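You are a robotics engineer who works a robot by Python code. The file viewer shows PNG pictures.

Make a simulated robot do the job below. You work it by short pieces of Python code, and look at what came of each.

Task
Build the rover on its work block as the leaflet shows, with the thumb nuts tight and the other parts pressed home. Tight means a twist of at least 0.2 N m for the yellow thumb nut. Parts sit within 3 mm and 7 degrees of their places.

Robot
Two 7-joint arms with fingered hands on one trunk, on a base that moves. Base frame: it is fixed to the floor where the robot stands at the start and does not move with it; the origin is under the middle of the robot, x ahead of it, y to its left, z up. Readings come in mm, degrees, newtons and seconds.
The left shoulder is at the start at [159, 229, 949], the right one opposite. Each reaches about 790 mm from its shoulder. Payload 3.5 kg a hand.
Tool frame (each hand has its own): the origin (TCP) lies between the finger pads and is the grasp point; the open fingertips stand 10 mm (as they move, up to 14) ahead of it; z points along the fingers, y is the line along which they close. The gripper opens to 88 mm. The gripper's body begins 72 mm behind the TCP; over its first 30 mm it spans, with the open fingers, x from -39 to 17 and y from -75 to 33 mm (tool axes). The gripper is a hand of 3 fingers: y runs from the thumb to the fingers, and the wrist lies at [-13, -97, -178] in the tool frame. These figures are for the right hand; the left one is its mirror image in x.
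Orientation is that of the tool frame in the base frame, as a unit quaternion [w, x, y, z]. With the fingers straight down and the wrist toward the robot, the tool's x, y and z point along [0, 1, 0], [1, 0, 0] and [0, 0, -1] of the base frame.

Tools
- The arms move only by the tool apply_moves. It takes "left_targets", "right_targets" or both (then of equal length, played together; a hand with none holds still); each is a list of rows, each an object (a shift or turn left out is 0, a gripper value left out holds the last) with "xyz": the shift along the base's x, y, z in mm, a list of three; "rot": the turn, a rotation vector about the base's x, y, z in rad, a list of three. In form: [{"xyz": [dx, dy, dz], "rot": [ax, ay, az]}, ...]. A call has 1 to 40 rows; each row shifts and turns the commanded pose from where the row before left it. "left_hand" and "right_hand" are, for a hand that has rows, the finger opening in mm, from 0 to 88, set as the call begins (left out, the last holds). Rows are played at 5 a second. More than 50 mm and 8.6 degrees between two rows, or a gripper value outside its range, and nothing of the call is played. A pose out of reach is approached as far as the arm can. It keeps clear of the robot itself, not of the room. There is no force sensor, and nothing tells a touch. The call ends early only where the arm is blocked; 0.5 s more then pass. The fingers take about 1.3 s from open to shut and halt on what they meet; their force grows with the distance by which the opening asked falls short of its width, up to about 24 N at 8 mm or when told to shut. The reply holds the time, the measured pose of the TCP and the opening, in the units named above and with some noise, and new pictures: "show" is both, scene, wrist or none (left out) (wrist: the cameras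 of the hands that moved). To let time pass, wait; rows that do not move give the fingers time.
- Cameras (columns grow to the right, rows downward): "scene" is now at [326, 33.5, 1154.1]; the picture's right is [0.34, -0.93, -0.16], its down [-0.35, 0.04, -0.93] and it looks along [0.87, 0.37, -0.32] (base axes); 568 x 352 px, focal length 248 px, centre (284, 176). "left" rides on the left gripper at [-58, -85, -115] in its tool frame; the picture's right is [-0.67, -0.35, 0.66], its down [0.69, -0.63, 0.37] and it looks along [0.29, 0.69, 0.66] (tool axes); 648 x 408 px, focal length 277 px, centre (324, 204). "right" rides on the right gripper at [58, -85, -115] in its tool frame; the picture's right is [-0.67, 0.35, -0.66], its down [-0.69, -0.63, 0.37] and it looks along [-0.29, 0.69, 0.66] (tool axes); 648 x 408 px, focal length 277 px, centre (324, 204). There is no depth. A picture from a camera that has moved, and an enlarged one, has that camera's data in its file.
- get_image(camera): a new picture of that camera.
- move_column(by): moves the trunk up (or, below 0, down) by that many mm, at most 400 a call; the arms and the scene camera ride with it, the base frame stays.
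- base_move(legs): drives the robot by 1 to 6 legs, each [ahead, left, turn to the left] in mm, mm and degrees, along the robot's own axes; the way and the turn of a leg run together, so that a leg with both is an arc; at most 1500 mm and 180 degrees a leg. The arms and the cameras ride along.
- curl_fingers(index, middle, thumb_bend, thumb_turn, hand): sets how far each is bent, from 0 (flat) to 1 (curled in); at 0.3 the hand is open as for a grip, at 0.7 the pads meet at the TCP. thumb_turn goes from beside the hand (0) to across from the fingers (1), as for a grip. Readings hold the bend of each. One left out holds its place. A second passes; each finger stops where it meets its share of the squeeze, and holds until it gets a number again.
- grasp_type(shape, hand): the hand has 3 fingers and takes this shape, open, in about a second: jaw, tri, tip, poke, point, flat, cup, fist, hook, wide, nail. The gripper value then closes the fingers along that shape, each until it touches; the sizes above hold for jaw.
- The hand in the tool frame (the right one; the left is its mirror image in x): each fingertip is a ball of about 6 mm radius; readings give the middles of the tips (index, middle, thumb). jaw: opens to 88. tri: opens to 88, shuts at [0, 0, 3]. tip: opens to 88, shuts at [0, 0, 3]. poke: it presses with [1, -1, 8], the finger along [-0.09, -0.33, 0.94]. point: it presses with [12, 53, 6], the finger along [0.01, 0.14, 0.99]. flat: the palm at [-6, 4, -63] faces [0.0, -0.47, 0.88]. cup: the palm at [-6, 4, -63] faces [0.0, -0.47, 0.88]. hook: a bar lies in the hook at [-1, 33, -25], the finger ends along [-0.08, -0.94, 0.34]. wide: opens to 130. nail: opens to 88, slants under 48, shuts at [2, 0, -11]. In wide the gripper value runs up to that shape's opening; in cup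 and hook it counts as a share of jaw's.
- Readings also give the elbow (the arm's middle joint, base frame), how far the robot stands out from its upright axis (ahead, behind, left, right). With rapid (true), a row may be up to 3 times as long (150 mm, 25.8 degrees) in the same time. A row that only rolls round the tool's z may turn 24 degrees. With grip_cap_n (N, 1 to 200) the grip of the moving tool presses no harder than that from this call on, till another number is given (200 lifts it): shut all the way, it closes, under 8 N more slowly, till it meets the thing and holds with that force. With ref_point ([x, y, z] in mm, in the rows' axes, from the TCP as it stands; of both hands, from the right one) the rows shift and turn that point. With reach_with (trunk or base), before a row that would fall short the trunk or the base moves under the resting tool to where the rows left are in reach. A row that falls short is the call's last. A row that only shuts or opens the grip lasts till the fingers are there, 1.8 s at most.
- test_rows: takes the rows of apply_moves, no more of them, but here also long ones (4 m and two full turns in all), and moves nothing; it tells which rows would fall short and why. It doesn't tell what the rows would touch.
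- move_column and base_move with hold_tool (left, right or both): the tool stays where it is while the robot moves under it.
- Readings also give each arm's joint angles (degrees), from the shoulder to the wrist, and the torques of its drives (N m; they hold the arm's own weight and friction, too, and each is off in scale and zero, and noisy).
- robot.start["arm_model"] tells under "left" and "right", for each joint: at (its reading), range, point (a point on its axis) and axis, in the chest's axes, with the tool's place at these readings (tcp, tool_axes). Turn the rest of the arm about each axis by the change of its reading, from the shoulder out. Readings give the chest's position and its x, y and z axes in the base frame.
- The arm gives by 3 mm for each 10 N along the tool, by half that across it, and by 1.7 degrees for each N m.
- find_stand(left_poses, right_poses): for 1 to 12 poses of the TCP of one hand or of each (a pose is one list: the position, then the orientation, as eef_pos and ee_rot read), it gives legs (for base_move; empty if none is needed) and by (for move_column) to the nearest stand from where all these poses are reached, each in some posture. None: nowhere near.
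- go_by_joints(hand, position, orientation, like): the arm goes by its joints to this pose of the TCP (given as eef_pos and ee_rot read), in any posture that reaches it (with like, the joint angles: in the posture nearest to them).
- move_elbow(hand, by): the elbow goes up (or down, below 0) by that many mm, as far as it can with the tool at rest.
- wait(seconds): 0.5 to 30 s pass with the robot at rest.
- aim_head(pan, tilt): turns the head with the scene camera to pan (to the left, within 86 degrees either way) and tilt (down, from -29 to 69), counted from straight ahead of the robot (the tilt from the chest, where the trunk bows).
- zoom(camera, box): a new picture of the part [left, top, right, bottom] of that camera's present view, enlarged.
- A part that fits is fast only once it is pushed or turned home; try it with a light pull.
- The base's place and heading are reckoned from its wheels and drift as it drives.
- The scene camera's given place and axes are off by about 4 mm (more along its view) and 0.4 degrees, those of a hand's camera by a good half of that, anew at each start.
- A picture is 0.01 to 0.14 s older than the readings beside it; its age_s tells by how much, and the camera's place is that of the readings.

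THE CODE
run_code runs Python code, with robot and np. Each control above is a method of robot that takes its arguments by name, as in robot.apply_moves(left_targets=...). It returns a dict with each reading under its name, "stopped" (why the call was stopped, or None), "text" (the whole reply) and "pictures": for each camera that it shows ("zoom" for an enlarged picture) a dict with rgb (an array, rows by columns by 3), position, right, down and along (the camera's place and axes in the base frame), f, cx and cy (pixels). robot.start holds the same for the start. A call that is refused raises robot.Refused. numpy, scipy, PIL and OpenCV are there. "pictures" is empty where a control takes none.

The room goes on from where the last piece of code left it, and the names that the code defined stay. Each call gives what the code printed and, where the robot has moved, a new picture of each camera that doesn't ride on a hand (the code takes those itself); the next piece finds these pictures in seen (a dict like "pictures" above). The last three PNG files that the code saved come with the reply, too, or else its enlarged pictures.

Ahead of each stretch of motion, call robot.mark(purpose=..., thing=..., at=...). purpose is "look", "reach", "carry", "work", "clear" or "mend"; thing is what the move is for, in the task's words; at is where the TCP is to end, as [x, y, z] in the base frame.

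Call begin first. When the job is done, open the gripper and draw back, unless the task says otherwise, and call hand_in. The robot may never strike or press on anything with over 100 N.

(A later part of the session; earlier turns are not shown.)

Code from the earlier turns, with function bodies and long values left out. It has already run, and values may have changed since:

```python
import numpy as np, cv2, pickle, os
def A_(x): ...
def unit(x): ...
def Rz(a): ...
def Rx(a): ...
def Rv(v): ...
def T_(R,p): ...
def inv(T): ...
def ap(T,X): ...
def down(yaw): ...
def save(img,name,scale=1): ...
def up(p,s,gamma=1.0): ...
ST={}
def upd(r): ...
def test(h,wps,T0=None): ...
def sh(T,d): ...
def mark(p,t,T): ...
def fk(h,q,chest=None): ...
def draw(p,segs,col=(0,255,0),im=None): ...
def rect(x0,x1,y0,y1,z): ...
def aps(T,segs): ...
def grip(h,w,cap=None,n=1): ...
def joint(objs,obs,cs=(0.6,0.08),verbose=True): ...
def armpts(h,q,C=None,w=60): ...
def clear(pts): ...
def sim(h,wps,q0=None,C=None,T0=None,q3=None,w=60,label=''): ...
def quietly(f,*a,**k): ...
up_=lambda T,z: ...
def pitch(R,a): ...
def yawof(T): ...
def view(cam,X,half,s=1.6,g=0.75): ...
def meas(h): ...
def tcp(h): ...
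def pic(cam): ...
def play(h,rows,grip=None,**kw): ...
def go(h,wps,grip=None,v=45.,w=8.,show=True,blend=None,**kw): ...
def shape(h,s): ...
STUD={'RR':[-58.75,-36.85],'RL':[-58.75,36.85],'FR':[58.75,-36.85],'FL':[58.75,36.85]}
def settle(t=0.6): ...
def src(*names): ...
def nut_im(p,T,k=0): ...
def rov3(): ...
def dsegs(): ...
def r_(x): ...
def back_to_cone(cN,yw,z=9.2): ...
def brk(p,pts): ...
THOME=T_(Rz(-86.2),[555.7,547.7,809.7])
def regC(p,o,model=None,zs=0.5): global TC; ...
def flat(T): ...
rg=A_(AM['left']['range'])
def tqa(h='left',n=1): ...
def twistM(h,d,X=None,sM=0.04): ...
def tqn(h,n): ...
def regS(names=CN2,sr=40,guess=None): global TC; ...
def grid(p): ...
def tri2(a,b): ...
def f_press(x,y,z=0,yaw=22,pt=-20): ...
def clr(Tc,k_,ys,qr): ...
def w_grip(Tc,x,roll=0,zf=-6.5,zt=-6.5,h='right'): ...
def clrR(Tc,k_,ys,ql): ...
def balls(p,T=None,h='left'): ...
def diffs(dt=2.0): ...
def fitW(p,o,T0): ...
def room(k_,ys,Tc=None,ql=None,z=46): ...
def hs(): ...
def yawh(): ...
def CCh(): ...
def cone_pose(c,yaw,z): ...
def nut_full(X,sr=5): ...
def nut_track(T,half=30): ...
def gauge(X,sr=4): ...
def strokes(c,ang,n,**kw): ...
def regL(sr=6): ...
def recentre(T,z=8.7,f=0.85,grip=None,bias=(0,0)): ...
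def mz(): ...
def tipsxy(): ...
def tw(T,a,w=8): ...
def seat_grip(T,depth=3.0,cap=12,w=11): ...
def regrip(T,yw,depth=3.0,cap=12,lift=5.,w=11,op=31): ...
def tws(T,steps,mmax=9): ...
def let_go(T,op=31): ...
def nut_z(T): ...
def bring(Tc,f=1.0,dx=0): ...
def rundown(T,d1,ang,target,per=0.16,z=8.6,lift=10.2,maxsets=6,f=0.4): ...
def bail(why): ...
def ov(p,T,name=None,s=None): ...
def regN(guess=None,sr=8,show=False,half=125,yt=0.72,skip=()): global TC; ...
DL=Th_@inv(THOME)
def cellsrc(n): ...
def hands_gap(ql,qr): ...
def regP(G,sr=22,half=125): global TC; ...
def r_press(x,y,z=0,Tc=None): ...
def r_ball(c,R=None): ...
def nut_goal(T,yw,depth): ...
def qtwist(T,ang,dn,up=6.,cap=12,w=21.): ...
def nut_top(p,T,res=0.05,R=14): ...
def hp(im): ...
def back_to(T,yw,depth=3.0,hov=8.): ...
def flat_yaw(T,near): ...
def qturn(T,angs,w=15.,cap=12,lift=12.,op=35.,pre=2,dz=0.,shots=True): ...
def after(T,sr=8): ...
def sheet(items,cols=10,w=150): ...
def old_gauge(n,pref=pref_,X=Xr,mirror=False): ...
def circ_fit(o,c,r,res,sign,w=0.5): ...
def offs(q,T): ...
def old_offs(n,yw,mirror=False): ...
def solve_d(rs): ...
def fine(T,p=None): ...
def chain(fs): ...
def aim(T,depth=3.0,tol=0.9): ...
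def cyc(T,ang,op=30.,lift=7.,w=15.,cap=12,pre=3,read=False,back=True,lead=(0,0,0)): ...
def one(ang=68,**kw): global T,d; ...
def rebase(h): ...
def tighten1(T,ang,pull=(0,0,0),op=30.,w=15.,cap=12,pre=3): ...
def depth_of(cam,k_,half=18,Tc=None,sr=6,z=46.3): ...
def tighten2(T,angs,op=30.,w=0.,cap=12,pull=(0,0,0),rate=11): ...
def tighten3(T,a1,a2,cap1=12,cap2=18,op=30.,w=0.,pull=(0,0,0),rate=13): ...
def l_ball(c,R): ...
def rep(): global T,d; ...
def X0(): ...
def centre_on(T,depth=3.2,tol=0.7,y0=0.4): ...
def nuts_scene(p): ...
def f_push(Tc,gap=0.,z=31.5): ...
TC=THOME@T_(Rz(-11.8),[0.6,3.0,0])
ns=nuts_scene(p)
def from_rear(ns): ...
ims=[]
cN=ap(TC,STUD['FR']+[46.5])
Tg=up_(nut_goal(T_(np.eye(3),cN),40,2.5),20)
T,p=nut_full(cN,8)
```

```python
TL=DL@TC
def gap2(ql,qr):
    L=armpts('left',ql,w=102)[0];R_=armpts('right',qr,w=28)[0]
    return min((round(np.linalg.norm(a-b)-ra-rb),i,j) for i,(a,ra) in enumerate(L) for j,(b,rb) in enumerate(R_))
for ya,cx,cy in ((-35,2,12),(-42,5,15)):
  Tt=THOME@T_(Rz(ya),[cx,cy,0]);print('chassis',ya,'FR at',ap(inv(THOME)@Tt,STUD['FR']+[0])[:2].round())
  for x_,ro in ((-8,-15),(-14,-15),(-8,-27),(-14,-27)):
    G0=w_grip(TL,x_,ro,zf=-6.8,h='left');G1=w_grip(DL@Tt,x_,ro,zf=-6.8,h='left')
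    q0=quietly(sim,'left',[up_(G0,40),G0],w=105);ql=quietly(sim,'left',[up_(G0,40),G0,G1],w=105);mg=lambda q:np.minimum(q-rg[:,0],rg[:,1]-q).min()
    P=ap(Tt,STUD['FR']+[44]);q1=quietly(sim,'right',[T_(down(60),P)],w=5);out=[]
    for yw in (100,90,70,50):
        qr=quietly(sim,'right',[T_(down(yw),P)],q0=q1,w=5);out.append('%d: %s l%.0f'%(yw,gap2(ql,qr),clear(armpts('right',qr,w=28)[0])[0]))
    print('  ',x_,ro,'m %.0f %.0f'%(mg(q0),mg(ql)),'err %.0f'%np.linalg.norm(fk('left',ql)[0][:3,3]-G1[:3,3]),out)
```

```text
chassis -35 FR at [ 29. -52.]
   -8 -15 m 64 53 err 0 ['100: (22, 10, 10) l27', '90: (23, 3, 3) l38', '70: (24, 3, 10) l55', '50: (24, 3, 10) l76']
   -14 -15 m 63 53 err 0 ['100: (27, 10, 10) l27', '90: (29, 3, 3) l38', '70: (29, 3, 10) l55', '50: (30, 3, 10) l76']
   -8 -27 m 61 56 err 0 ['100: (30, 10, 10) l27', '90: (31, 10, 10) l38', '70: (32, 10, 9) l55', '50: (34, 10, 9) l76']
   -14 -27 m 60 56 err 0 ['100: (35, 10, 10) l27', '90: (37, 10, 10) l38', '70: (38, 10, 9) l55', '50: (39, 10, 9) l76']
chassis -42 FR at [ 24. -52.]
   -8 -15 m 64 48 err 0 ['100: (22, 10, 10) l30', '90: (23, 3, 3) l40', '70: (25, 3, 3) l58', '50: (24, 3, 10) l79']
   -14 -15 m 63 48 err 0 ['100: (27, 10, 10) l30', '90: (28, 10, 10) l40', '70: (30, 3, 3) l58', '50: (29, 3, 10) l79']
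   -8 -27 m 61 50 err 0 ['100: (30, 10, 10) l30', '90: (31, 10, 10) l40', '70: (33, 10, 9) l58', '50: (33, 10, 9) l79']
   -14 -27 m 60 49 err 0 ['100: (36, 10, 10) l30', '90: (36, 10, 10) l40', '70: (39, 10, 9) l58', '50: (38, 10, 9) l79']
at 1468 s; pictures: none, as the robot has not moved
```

```python
Tt=THOME@T_(Rz(-42),[5,17,0]);G0=w_grip(TL,-6,-15,zf=-6.8,h='left');G1=w_grip(DL@Tt,-6,-15,zf=-6.8,h='left');qr=A_(ST['right_joint angles'])
Gm=w_grip(DL@THOME@T_(Rz(-22),[7,11,0]),-6,-15,zf=-6.8,h='left')
print([gap2(quietly(sim,'left',w_,w=105),qr) for w_ in ([up_(G0,40)],[up_(G0,40),G0],[up_(G0,40),G0,Gm],[up_(G0,40),G0,G1])])
T0_=tcp('left');W1=sh(T0_,TC[:3,1]*4+A_([0,0,10]));W2=T_(down(-145),ap(TL,[-15,30,92]))
t=test('left',[W1,W2,up_(G0,40),G0,G1])
mark('reach','deck (to hold and turn the chassis)',G0)
go('left',[(W1,10),(sh(W1,[0,0,30]),20),(W2,25)],show=False);shape('left','wide')
go('left',[(up_(G0,38),25),(up_(G0,16),12)],grip=118,grip_cap_n=200,show=False);settle(0.3);rebase('left')
print(ap(inv(TL)@tcp('left'),A_(ST['left_fingertips'])).round(1));pl=up(pic('left'),1.6,0.8);save(draw(pl,aps(TL,dsegs())+balls(pl)),'a.png')
```

```text
[(30, 3, 3), (18, 3, 9), (26, 3, 9), (34, 3, 9)]
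every row is in reach
left fingertips at the last pose, as now bent (base frame): [[580.0, 550.0, 835.0], [582.0, 550.0, 878.0], [589.0, 558.0, 869.0]]
wide [[-5.0, 68.7, -11.1], [8.6, 57.3, -4.9], [1.3, -67.1, -8.8]]
[[-15.1 -64.3  50.9]
 [ -1.1 -65.4  53.4]
 [ -9.4  64.1  49.9]]
at 1474 s; pictures: scene, a.png
```

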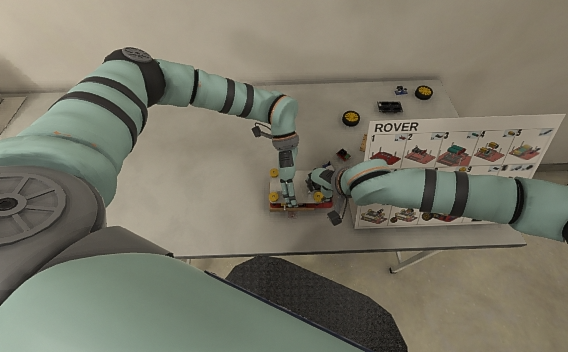

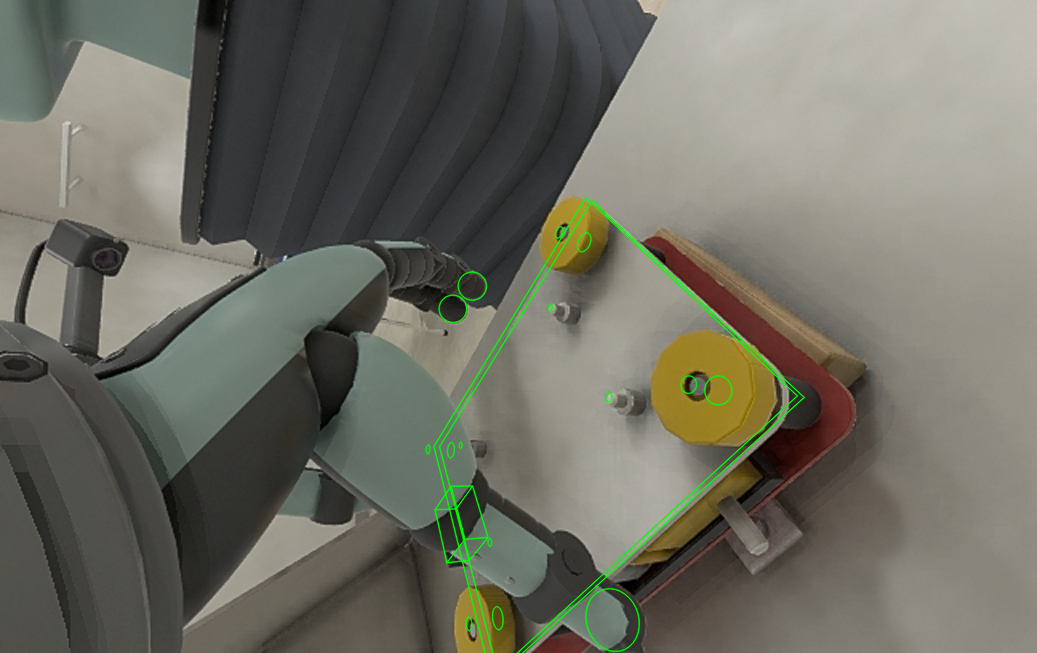

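```python
go('left',[(G0,8)],grip=112,show=False);print(ap(inv(TL)@tcp('left'),A_(ST['left_fingertips'])).round(1))
grip('left',80,8,n=3);wg=ST['left_gripper_width'];INW=inv(tcp('left'))@TL;print(ap(inv(TL)@tcp('left'),A_(ST['left_fingertips'])).round(1))
mark('work','chassis (turn it for the fingers to clear the pin)',G1)
go('left',[Gm,G1],v=8,w=6,show=False);play('left',[{'xyz':[0,0,0.02]}]*2,grip=wg+7);settle(0.3);print(ST['left_gripper_width'],ST['left_fingertips'])
p=view('scene',ap(THOME,[5,15,25]),135,g=0.85);ns=nuts_scene(p);print(ns);save(draw(p,aps(Tt,dsegs())),'a.png')
```

```text
[[-13.8 -59.5  31.1]
 [  0.2 -62.2  34.8]
 [ -8.5  57.7  31.5]]
width 89.3 tips [[-4.9, 50.9, 0.3], [9.3, 50.0, 2.8], [0.3, -53.8, -0.4]] pos [559.6, 544.8, 842.8] None
[[-12.1 -52.4  27.4]
 [  2.2 -51.5  28.6]
 [ -6.8  52.3  27.4]]
!! large error [ 0.24 -0.83  6.62]
91.7 [[-4.5, 49.6, 2.8], [9.4, 54.5, 0.8], [0.4, -54.5, -0.9]]
[(array([-49.4,   1.1]), 0.5, np.int32(5493)), (array([-64.5, -51.2]), 1.2, np.int32(1352)), (array([ 95. , -70.3]), 5.1, np.int32(4484)), (array([-42.8, -68.8]), 6.2, np.int32(6450))]
at 1484 s; pictures: scene, a.png
```

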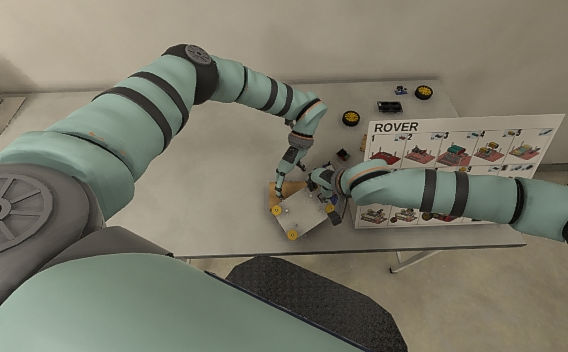

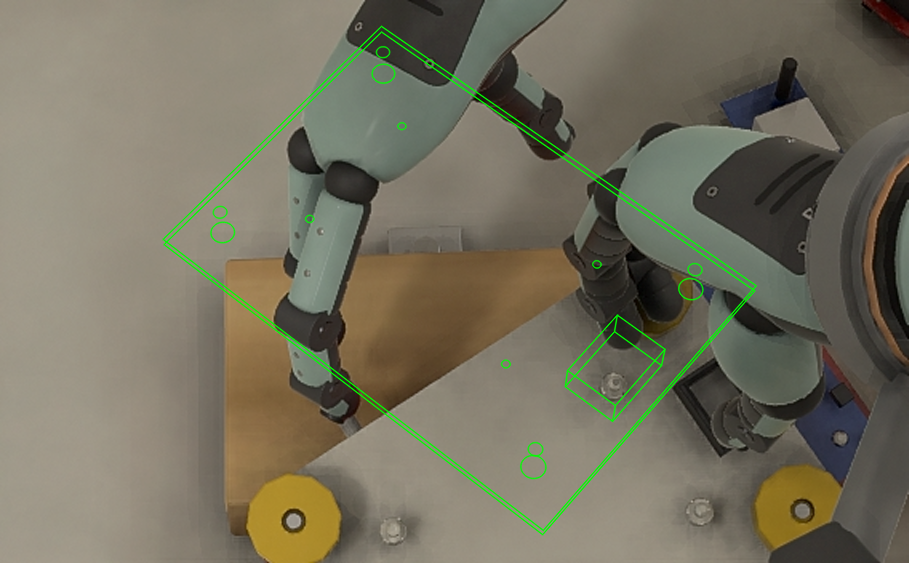

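```python
upd(robot.wait(seconds=0.5));print(ST['t'],ST['left_fingertips'],ST['right_fingertips'],meas('left')[:3,3]-tcp('left')[:3,3],meas('right')[:3,3]-tcp('right')[:3,3])
p=view('scene',ap(THOME,[25,-35,10]),150,g=0.8);save(p['rgb'],'a.png');ps_=p
save(up(pic('left'),1.6,0.8)['rgb'],'b.png');save(up(pic('right'),1.6,0.8)['rgb'],'c.png')
```

```text
1484.5 [[-4.5, 49.6, 2.8], [9.4, 54.5, 0.8], [0.4, -54.5, -0.9]] [[5.5, 19.5, 3.8], [-8.7, 19.0, 3.7], [-0.1, -21.4, 2.8]] [ 0.21 -0.83  0.43] [-0.41 -1.14 -0.15]
at 1485 s; pictures: scene, a.png, b.png, c.png
```

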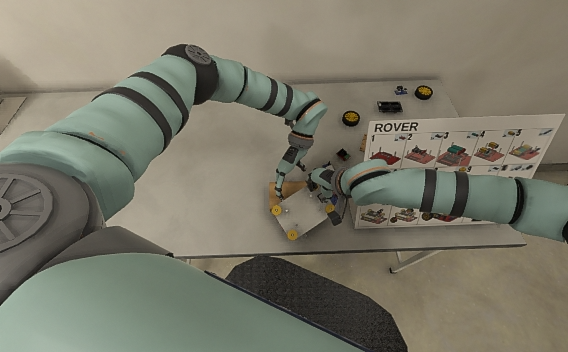

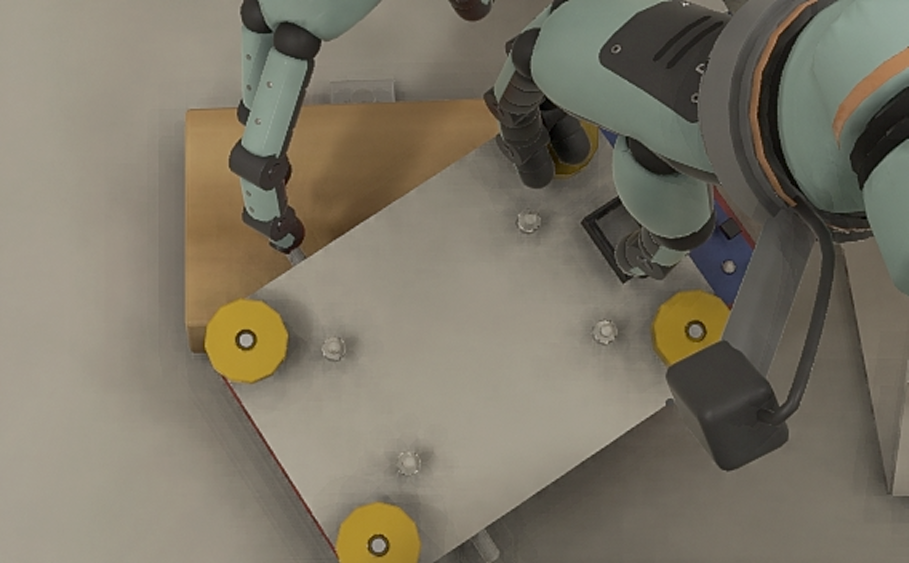

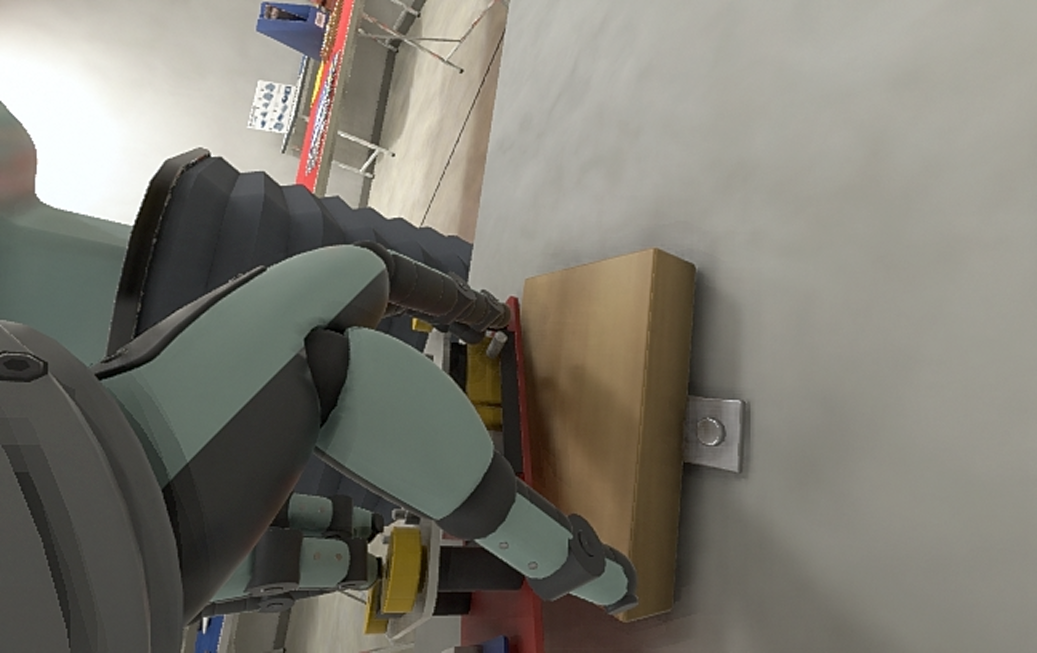

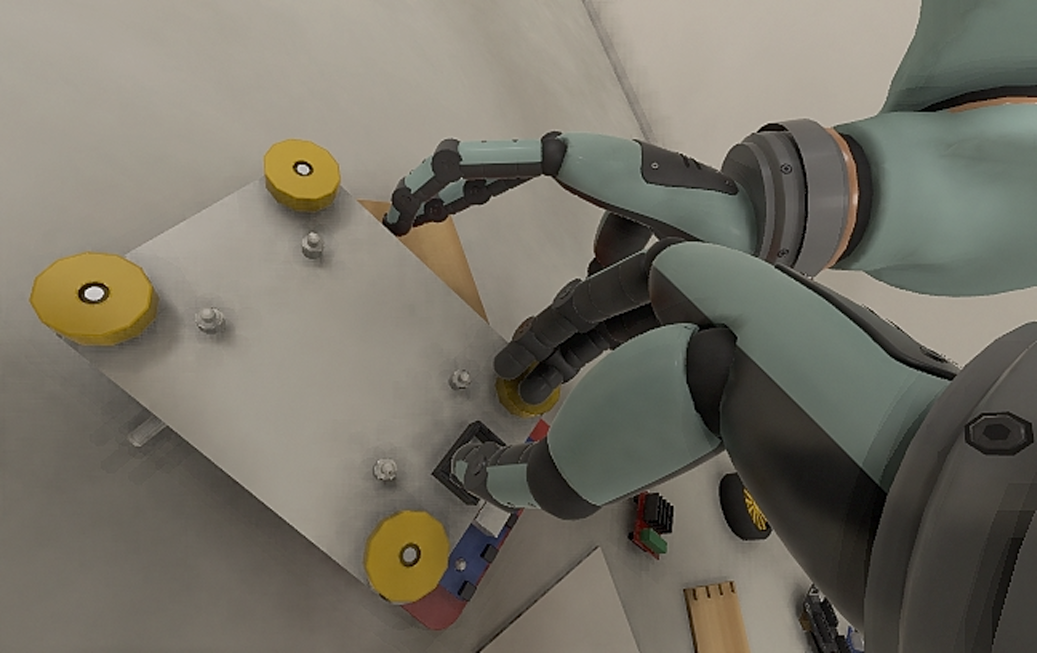

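```python
pr_=up(pic('right'),1.6,0.8);M=rov3()
for k_ in STUD: M['n'+k_]=STUD[k_]+[46.4]
print({n:M[n] for n in ('dprL','dprR','dpfL','dpfR','pR')})
os_={'nRL':(246,340),'nRR':(378,545),'nFR':(695,331),'dprL':(333,346),'dprR':(408,463),'dpfL':(528,219),'dpfR':(604,330)}
or_={'nRL':(302,169),'nRR':(93,293),'nFR':(409,555),'dprL':(311,240),'dprR':(207,315),'dpfL':(460,376),'dpfR':(385,467)}
G=THOME@T_(Rx(18)@Rz(30),[22,-60,-5])
U=joint({'C':dict(m=M,T=G,prior=[60,60,40,30,30,30])},[(ps_,{'C':os_}),(pr_,{'C':or_})],cs=(.5,.1));TX=U['C'][0];D=inv(THOME)@TX;print(D.round(2),'tilt',np.degrees(np.arccos(D[2,2])))
plate=[A_(rect(-75,97,-52,52,0))]
save(draw(ps_,aps(TX,dsegs()+plate)),'a.png');save(draw(pr_,aps(TX,dsegs()+plate)),'b.png')
for nm,x in (('plate RR',[-75,-52,0]),('plate FR',[97,-52,0]),('plate FL',[97,52,0]),('plate RL',[-75,52,0]),('shaft R',[-29,-64,8]),('COM',[8,0,14]),('deck RR',[-71,-50,33]),('deck near mid',[-20,-50,33])): print(nm,ap(D,x).round(0),ap(TX,x).round(0))
print('left tips',ap(inv(DL@TX)@tcp('left'),A_(ST['left_fingertips'])).round(1),'right tips',ap(inv(TX)@tcp('right'),A_(ST['right_fingertips'])).round(1))
```

```text
{'dprL': [-37.899445850935535, 20.96522876376416, 44.46421545876236], 'dprR': [-37.899445850935535, -20.96522876376416, 44.46421545876236], 'dpfL': [35.643354943133765, 20.96522876376416, 44.46421545876236], 'dpfR': [35.643354943133765, -20.96522876376416, 44.46421545876236], 'pR': [88.6, -26.1, 8.6]}
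C [501.64 518.36 805.75] [ 13.27  -6.92 -55.22] sd [0.87 1.   0.8  1.09 1.   0.19] 
 rms 0.57 [('r1.nRL', 1.01), ('r1.dprR', 0.95), ('r1.dprL', 0.75)] cam dev [0.09 0.1 ]
[[  0.85  -0.52   0.02  25.69]
 [  0.51   0.82  -0.26 -55.89]
 [  0.12   0.23   0.97  -3.95]
 [  0.     0.     0.     1.  ]] tilt 14.934540145939492
plate RR [ -11. -137.  -25.] [418. 549. 785.]
plate FR [136. -49.  -4.] [516. 409. 806.]
plate FL [81. 36. 20.] [597. 469. 829.]
plate RL [-65. -52.  -1.] [500. 610. 809.]
shaft R [  35. -125.  -14.] [433. 505. 795.]
COM [ 33. -55.  11.] [503. 511. 820.]
deck RR [  -8. -142.    8.] [414. 546. 818.]
deck near mid [  35. -116.   14.] [443. 505. 824.]
left tips [[-28.6  74.5  16.1]
 [-28.8  62.4  24.8]
 [ 71.8  98.    1. ]] right tips [[44.1 31.1 57.3]
 [58.2 31.5 55.6]
 [53.5 -8.1 66.4]]
at 1485 s; pictures: a.png, b.png
```

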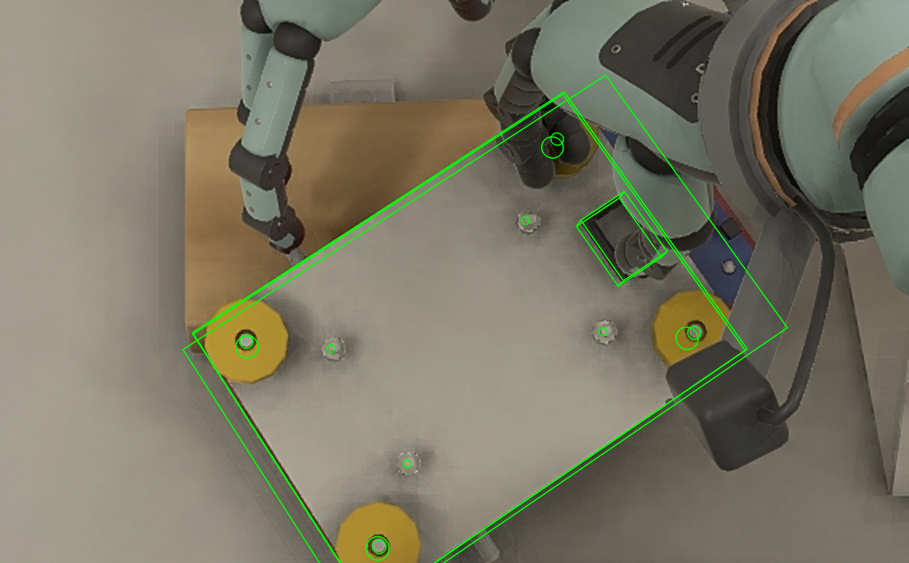

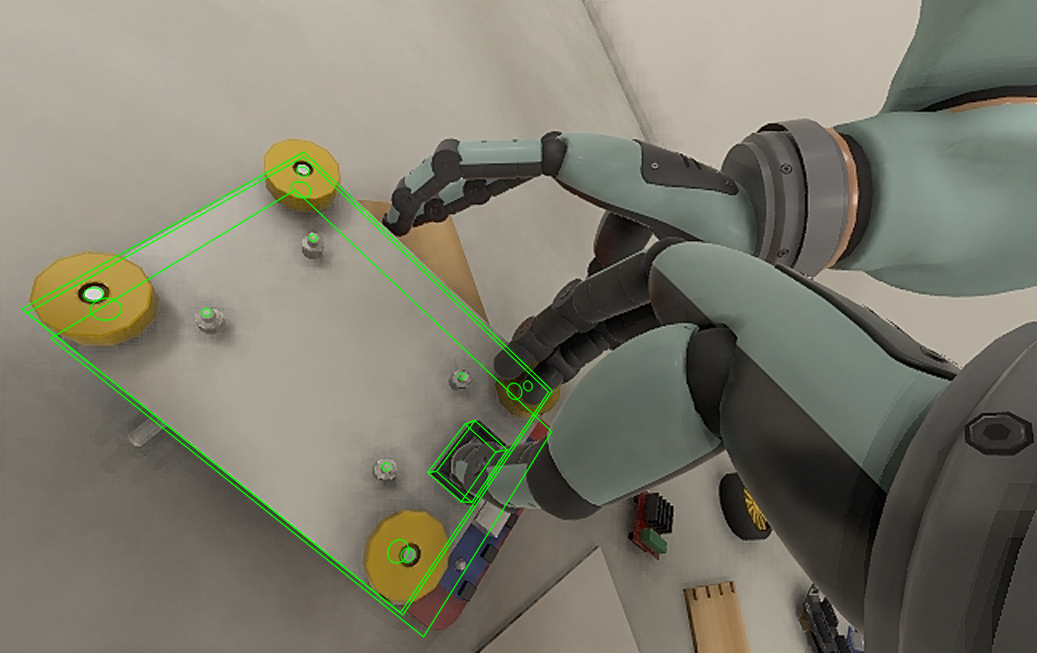

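```python
TIP={'mid':A_([-9.2,46,3.5]),'th':A_([-0.3,-47,2.0])}
def n_push(Tc,gap=0.,xm=-50.,z=30.5,lean=0.):
    """right hand, jaw open: middle finger and thumb side by side on the deck's near edge, the hand upright"""
    a=ap(Tc,[xm,-56.2-gap,z]);b=ap(Tc,[xm+93,-56.2-gap,z]);ey=unit(a-b);ez=unit(A_([0,0,-1.])-ey*(-ey[2]));ex=np.cross(ey,ez);R=Rv(ey*np.radians(lean))@np.c_[ex,ey,ez]
    d=TIP['mid']-TIP['th'];u=unit(d);ax=np.cross(u,[0,1,0]);R=R@Rv(unit(ax)*np.arcsin(np.linalg.norm(ax)));return T_(R,(a+b)/2-R@(TIP['mid']+TIP['th'])/2)
P0_=n_push(TX,6);P1_=n_push(THOME,0)
print(ap(inv(TX)@P0_,A_([TIP['mid'],TIP['th'],[4.8,46,3]])).round(1),yawof(P0_)-90,yawof(P1_)-90)
wps=[up_(tcp('right'),30),T_(down(80),[470,500,900]),up_(P0_,50),P0_,n_push(THOME@T_(Rz(18),[14,-30,0]),0),P1_]
sim('right',wps,w=80);t=test('right',wps)
```

```text
[[-50.2 -62.2  30.5]
 [ 43.2 -62.2  30.5]
 [-48.9 -75.7  34.2]] -229.7885553420552 -260.73420784815085
 q [ 75.  29. -91. 106.  56. -53.  63.] err 0 margin 38(j4) leaf/wall/table [ 68. 463. 156.] elbow [ 358.  156. 1176.]
 q [ 74.  30. -91. 104.  90. -42.  -2.] err 0 margin 38(j4) leaf/wall/table [ 74. 481. 149.] elbow [ 355.  154. 1172.]
 q [ 75.  21. -91.  91. 124. -71. -56.] err 0 margin 40(j5) leaf/wall/table [ 71. 510. 118.] elbow [ 373.  195. 1160.]
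 q [ 68.  18. -91.  84. 120. -72. -60.] err 0 margin 41(j2) leaf/wall/table [ 49. 510.  68.] elbow [ 361.  206. 1121.]
 q [ 71.  16. -91.  78. 128. -62. -61.] err 0 margin 36(j5) leaf/wall/table [ 33. 485.  81.] elbow [ 370.  216. 1133.]
 q [ 71.  13. -91.  77. 117. -50. -44.] err 0 margin 36(j2) leaf/wall/table [ 39. 485.  91.] elbow [ 374.  231. 1130.]
every row is in reach
right fingertips at the last pose, as now bent (base frame): [[487.0, 565.0, 839.0], [500.0, 567.0, 840.0], [498.0, 525.0, 839.0]]
at 1485 s; pictures: scene
```

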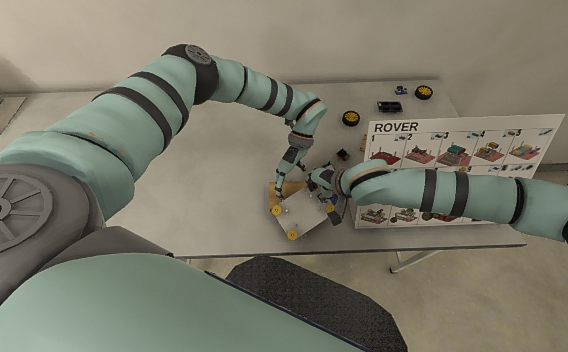

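```python
TIP={'mid':A_([-9.2,38,3.5]),'th':A_([-0.3,-38,2.2])}
def n_push(Tc,gap=0.,xm=-40.,z=29.5,lean=0.):
    """right hand, jaw open: middle finger and thumb side by side on the deck's near edge, the hand upright"""
    a=ap(Tc,[xm,-56.2-gap,z]);b=ap(Tc,[xm+76.5,-56.2-gap,z]);ey=unit(a-b);ez=unit(A_([0,0,-1.])-ey*(-ey[2]));ex=np.cross(ey,ez);R=Rv(ey*np.radians(lean))@np.c_[ex,ey,ez]
    d=TIP['mid']-TIP['th'];u=unit(d);ax=np.cross(u,[0,1,0]);R=R@Rv(unit(ax)*np.arcsin(np.linalg.norm(ax)));return T_(R,(a+b)/2-R@(TIP['mid']+TIP['th'])/2)
P0_=n_push(TX,8);mark('mend','chassis (it slid half off the block; push it back on)',P0_)
T0_=tcp('left');Wl=T_(pitch(down(-150),-5),[650,590,905]);t=test('left',[up_(T0_,45),Wl])
go('left',[(sh(T0_,[3,0,20]),12),(sh(T0_,[10,0,50]),20),(Wl,30)],grip=100,show=False);shape('left','poke')
wps=[(up_(tcp('right'),22),15),(T_(down(85),[455,500,893]),30),(up_(P0_,38),25),(P0_,10)]
go('right',wps,grip=64,grip_cap_n=200,show=False);settle(0.4);rebase('right')
print(ap(inv(TX)@tcp('right'),A_(ST['right_fingertips'])).round(1))
p=view('scene',ap(THOME,[25,-60,10]),150,g=0.8);save(draw(p,aps(TX,dsegs())+balls(p,tcp('right'),'right')),'a.png');pr=up(pic('right'),1.6,0.8);save(draw(pr,aps(TX,dsegs())),'b.png')
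```

```text
every row is in reach
left fingertips at the last pose, as now bent (base frame): [[603.0, 569.0, 907.0], [607.0, 555.0, 909.0], [696.0, 617.0, 901.0]]
poke [[-1.0, 5.5, 4.2], [8.6, -3.1, -36.8], [-8.7, 1.4, -31.8]]
[[-37.3 -77.1  31.4]
 [-39.4 -65.   28.5]
 [ 37.7 -65.2  28.1]]
at 1494 s; pictures: scene, a.png, b.png
```

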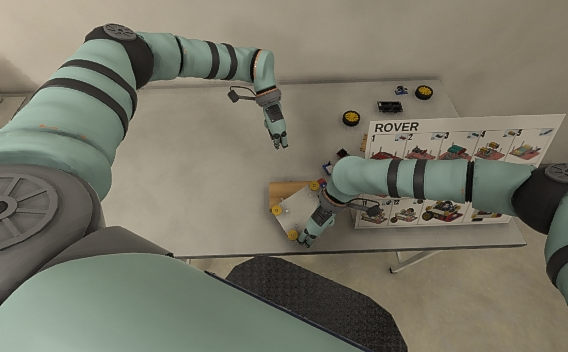

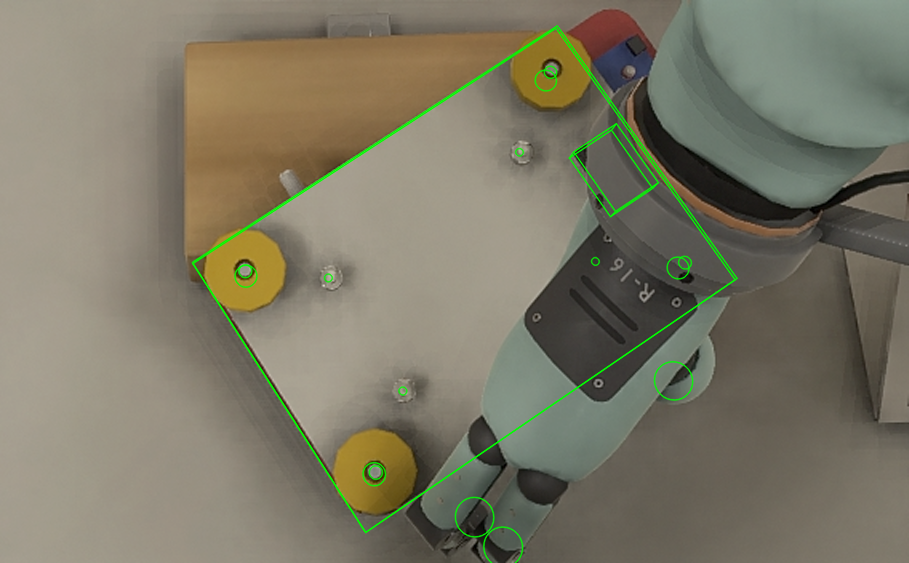

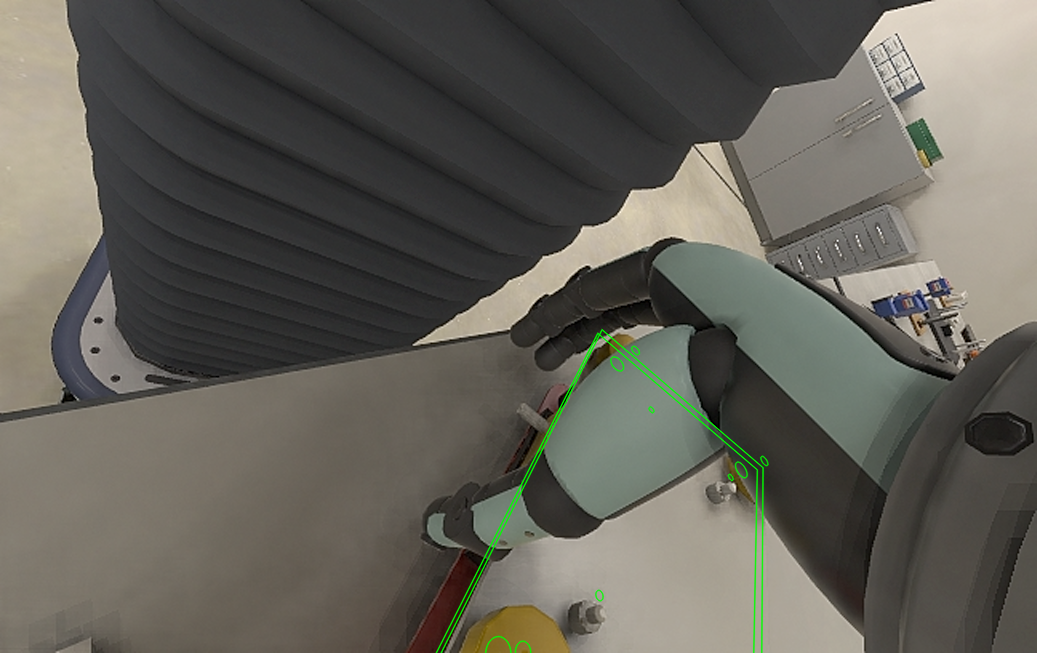

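```python
import time
for n in range(503,509):
    try:
        print('-----',n);print(cellsrc(n)[:1400])
    except Exception as e: print(n,e)
```

```text
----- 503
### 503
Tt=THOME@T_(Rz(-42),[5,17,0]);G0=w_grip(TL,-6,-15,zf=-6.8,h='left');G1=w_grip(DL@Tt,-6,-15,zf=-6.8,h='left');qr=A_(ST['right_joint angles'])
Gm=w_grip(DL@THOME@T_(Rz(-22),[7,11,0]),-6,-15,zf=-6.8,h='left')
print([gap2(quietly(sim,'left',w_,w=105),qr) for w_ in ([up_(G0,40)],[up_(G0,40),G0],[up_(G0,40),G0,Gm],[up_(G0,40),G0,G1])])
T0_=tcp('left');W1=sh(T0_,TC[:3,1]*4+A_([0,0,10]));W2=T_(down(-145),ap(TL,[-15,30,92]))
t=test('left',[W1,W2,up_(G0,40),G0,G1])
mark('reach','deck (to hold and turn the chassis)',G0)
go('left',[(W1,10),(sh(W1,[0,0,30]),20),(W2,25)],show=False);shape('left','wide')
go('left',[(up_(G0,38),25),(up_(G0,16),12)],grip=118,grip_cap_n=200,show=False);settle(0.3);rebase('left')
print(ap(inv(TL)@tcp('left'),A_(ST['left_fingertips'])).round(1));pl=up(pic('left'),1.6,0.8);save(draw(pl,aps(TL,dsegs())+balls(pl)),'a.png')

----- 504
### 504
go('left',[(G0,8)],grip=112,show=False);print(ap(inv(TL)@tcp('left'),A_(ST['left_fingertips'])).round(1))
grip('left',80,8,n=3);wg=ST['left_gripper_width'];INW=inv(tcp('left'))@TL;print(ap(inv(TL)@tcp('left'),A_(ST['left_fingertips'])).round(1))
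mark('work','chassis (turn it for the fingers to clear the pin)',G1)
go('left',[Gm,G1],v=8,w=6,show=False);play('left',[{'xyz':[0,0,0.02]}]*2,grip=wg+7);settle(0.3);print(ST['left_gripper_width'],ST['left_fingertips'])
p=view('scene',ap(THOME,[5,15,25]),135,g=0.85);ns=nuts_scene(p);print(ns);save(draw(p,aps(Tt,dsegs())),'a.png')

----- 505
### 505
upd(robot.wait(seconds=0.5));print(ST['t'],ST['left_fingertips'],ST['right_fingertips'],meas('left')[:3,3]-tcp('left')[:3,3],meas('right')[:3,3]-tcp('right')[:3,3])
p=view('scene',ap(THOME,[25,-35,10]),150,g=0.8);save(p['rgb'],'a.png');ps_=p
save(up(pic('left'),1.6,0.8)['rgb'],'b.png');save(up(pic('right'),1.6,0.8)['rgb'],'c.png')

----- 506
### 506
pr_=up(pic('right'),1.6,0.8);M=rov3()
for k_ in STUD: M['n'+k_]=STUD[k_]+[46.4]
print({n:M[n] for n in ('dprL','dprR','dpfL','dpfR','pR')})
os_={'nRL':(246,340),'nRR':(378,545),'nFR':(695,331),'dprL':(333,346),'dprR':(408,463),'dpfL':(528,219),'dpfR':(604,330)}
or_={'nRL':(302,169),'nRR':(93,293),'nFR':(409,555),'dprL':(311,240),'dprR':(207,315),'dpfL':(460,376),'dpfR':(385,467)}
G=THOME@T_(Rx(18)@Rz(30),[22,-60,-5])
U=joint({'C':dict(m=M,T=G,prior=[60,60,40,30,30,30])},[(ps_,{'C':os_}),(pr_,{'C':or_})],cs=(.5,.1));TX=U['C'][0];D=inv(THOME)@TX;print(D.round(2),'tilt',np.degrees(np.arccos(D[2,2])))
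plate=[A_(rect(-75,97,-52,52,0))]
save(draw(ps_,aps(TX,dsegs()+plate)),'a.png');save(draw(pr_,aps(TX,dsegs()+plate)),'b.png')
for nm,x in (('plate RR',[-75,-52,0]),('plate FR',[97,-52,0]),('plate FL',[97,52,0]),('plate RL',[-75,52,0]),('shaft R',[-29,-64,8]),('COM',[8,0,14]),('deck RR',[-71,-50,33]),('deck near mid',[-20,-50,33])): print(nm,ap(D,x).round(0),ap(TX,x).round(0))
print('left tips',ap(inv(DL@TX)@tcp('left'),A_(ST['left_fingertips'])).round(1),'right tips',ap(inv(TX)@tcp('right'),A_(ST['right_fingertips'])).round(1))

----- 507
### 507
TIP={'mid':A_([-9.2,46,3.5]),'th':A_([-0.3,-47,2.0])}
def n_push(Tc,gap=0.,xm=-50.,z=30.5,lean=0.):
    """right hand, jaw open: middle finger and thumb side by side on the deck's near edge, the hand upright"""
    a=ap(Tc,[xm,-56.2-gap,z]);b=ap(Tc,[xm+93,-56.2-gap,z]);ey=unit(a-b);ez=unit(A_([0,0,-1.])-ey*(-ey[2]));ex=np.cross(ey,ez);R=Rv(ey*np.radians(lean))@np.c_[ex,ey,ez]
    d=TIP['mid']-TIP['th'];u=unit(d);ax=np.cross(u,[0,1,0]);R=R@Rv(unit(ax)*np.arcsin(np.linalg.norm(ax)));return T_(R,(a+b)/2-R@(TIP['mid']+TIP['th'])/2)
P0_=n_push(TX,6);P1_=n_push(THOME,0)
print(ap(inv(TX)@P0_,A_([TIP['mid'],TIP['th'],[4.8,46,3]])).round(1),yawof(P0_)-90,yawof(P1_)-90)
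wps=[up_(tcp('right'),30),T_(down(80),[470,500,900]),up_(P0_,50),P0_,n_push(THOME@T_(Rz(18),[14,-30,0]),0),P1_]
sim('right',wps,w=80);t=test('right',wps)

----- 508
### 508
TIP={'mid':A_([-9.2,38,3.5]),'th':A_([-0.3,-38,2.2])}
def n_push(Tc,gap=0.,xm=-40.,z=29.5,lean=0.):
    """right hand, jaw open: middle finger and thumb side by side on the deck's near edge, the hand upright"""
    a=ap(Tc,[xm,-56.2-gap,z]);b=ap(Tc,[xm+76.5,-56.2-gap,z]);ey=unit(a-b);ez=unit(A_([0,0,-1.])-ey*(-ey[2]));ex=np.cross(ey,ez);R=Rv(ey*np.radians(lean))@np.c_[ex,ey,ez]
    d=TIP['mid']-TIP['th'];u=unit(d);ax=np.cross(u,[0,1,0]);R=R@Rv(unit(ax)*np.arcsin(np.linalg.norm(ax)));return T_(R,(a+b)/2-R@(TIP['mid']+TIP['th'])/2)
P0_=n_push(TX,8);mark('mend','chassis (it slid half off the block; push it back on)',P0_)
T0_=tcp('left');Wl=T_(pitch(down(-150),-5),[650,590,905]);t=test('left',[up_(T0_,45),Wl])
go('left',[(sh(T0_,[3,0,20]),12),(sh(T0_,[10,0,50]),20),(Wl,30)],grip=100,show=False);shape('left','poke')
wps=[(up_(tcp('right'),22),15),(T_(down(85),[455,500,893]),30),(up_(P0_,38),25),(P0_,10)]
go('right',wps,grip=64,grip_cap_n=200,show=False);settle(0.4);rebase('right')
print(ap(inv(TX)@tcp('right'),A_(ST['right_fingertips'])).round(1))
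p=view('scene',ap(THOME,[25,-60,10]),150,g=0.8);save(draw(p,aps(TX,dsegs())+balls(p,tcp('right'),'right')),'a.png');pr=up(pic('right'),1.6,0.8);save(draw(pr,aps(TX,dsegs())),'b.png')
at 1494 s; pictures: none, as the robot has not moved
```

```python
import subprocess
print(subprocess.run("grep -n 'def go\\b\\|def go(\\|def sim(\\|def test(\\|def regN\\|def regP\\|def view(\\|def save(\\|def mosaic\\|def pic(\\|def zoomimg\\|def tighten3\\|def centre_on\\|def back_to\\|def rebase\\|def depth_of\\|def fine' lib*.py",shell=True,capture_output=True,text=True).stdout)
ps=pic('scene');pr=pic('right');pl=pic('left')
from PIL import Image
Image.fromarray(ps['rgb']).resize((1136,704)).save('a.png');Image.fromarray(pr['rgb']).resize((1296,816)).save('b.png')
```

```text
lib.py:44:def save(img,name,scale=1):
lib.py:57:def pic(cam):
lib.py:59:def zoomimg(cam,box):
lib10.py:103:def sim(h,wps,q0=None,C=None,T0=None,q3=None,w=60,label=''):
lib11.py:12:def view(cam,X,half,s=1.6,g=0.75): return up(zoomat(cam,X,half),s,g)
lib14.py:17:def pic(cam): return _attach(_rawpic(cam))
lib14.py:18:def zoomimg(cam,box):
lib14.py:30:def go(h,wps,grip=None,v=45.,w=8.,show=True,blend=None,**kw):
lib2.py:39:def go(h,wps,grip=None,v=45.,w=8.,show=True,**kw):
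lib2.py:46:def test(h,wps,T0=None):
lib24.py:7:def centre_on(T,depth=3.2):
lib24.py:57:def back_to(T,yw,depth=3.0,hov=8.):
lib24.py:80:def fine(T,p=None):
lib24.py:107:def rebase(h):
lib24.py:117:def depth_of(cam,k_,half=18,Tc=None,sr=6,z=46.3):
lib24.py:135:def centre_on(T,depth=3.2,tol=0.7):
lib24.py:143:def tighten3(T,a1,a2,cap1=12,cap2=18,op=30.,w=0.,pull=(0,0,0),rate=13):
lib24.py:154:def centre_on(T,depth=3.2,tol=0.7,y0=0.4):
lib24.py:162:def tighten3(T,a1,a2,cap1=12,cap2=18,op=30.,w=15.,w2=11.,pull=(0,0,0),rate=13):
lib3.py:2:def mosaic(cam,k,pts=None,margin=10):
at 1494 s; pictures: a.png, b.png
```

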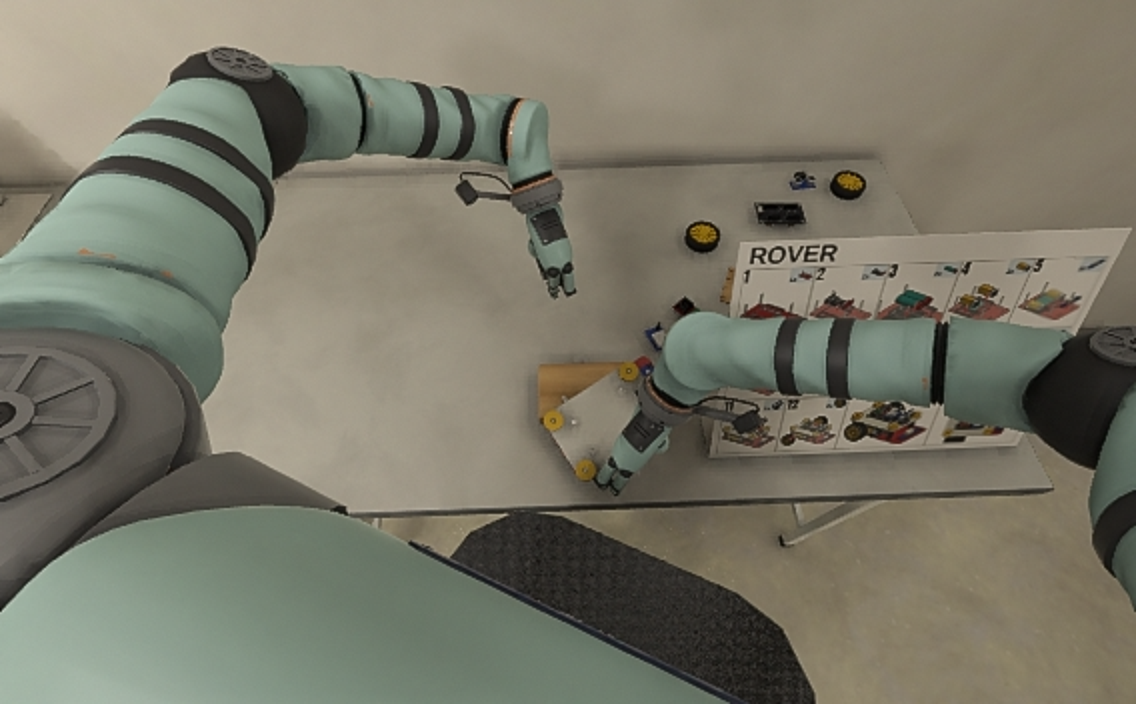

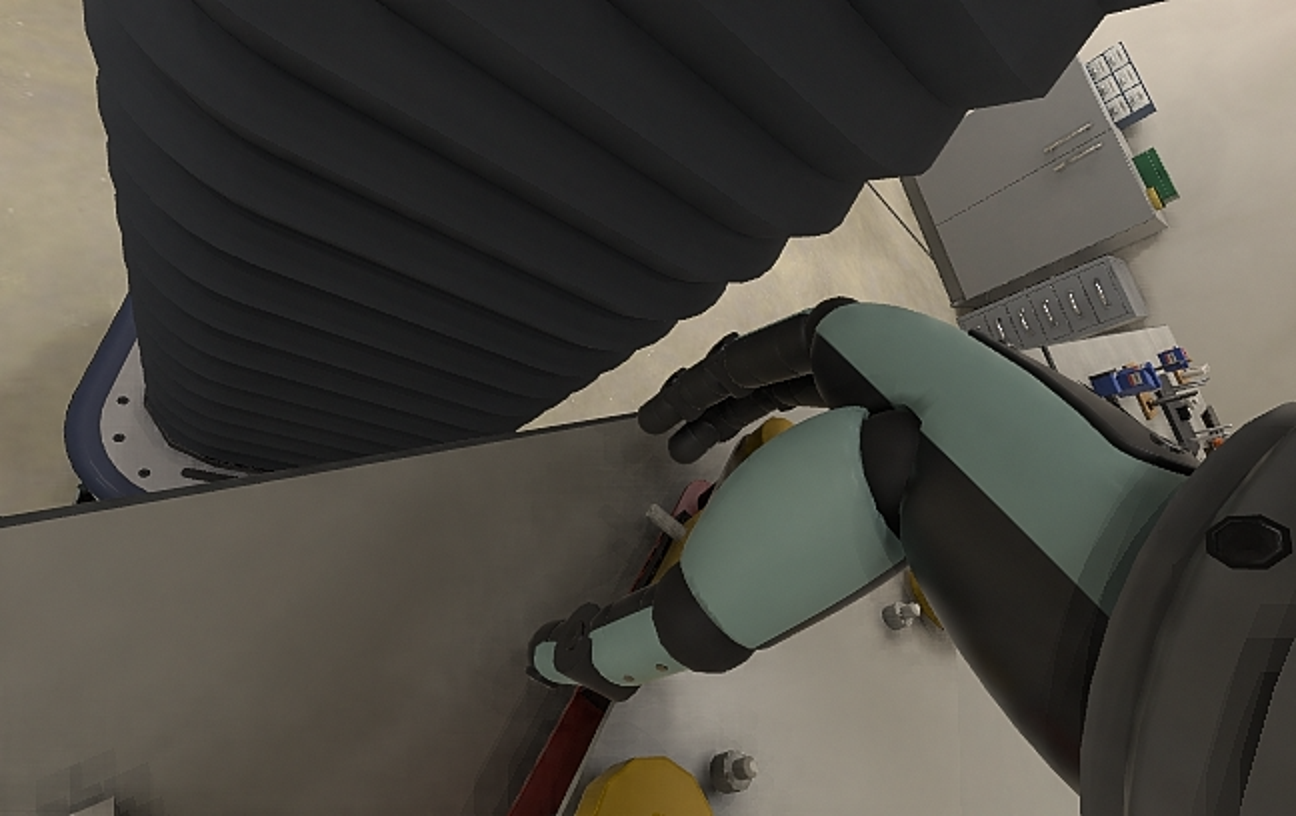

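```python
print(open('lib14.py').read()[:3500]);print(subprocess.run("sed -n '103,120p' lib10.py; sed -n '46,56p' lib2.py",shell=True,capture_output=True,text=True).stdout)
```

```text
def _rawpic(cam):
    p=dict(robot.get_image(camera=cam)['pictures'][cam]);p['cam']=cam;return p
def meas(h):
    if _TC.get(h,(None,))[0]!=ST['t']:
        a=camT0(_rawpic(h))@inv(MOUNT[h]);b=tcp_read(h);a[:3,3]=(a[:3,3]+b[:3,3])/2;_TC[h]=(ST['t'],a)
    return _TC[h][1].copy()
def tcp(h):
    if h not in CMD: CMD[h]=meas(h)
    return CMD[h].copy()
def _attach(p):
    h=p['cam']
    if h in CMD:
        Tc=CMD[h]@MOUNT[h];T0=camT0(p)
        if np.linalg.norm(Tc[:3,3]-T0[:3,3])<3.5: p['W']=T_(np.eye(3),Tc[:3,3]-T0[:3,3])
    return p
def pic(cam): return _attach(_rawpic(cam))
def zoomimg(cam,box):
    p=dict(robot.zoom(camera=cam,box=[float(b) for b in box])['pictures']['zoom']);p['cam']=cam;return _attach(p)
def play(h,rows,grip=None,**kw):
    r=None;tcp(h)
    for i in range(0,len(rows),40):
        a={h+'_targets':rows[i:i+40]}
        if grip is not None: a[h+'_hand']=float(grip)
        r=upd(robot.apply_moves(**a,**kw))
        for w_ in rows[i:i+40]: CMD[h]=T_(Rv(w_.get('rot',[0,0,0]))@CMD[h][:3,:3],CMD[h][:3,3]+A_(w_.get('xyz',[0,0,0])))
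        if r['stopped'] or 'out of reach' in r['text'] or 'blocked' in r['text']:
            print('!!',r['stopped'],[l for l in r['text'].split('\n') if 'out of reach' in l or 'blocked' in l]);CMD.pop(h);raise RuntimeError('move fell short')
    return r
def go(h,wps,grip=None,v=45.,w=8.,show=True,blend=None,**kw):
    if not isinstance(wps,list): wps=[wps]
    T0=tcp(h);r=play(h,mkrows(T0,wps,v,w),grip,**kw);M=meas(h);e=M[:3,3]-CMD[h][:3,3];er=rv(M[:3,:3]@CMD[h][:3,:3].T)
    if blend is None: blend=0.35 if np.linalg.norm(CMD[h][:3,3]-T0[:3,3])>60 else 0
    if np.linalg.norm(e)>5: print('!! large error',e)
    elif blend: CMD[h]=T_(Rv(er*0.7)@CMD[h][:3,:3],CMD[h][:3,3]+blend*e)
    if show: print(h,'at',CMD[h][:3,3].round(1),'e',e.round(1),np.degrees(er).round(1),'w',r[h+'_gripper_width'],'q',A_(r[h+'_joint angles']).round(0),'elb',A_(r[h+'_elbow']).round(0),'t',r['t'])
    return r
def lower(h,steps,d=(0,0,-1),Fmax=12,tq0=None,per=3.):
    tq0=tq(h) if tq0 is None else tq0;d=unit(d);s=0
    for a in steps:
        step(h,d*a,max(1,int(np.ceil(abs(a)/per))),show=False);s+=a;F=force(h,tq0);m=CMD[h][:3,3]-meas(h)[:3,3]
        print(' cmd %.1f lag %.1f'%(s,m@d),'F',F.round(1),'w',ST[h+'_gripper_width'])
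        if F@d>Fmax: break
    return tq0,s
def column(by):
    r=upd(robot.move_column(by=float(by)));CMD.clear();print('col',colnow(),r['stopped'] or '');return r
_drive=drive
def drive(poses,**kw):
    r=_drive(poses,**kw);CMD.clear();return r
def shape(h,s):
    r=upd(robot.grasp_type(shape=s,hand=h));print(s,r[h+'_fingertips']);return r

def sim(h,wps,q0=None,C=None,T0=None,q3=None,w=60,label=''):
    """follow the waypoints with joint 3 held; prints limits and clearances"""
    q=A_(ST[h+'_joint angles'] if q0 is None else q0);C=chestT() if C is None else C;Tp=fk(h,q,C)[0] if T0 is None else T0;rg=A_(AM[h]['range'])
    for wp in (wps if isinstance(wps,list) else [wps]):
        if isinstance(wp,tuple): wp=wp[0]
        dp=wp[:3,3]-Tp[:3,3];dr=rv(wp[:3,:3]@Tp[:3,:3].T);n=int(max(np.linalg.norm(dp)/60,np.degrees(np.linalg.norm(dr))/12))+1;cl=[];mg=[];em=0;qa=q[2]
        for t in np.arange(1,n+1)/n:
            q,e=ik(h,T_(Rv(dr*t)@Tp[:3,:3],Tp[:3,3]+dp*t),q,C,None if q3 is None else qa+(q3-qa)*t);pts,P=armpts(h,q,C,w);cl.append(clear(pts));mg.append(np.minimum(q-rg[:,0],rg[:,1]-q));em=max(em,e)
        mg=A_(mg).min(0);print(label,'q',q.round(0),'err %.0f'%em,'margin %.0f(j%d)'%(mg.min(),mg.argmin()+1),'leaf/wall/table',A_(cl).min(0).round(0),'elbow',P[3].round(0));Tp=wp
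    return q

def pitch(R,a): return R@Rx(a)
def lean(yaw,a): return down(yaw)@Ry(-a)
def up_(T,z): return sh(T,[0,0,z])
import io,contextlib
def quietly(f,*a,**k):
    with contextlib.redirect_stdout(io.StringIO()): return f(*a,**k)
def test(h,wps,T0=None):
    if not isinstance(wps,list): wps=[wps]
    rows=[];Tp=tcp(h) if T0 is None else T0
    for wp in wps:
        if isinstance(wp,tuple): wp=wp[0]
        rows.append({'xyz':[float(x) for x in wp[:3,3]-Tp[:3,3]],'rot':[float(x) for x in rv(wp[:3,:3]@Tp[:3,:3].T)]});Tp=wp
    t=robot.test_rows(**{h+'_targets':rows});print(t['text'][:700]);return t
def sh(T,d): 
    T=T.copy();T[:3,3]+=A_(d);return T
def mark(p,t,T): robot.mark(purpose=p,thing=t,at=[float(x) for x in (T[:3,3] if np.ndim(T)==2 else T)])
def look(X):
at 1494 s; pictures: none, as the robot has not moved
```

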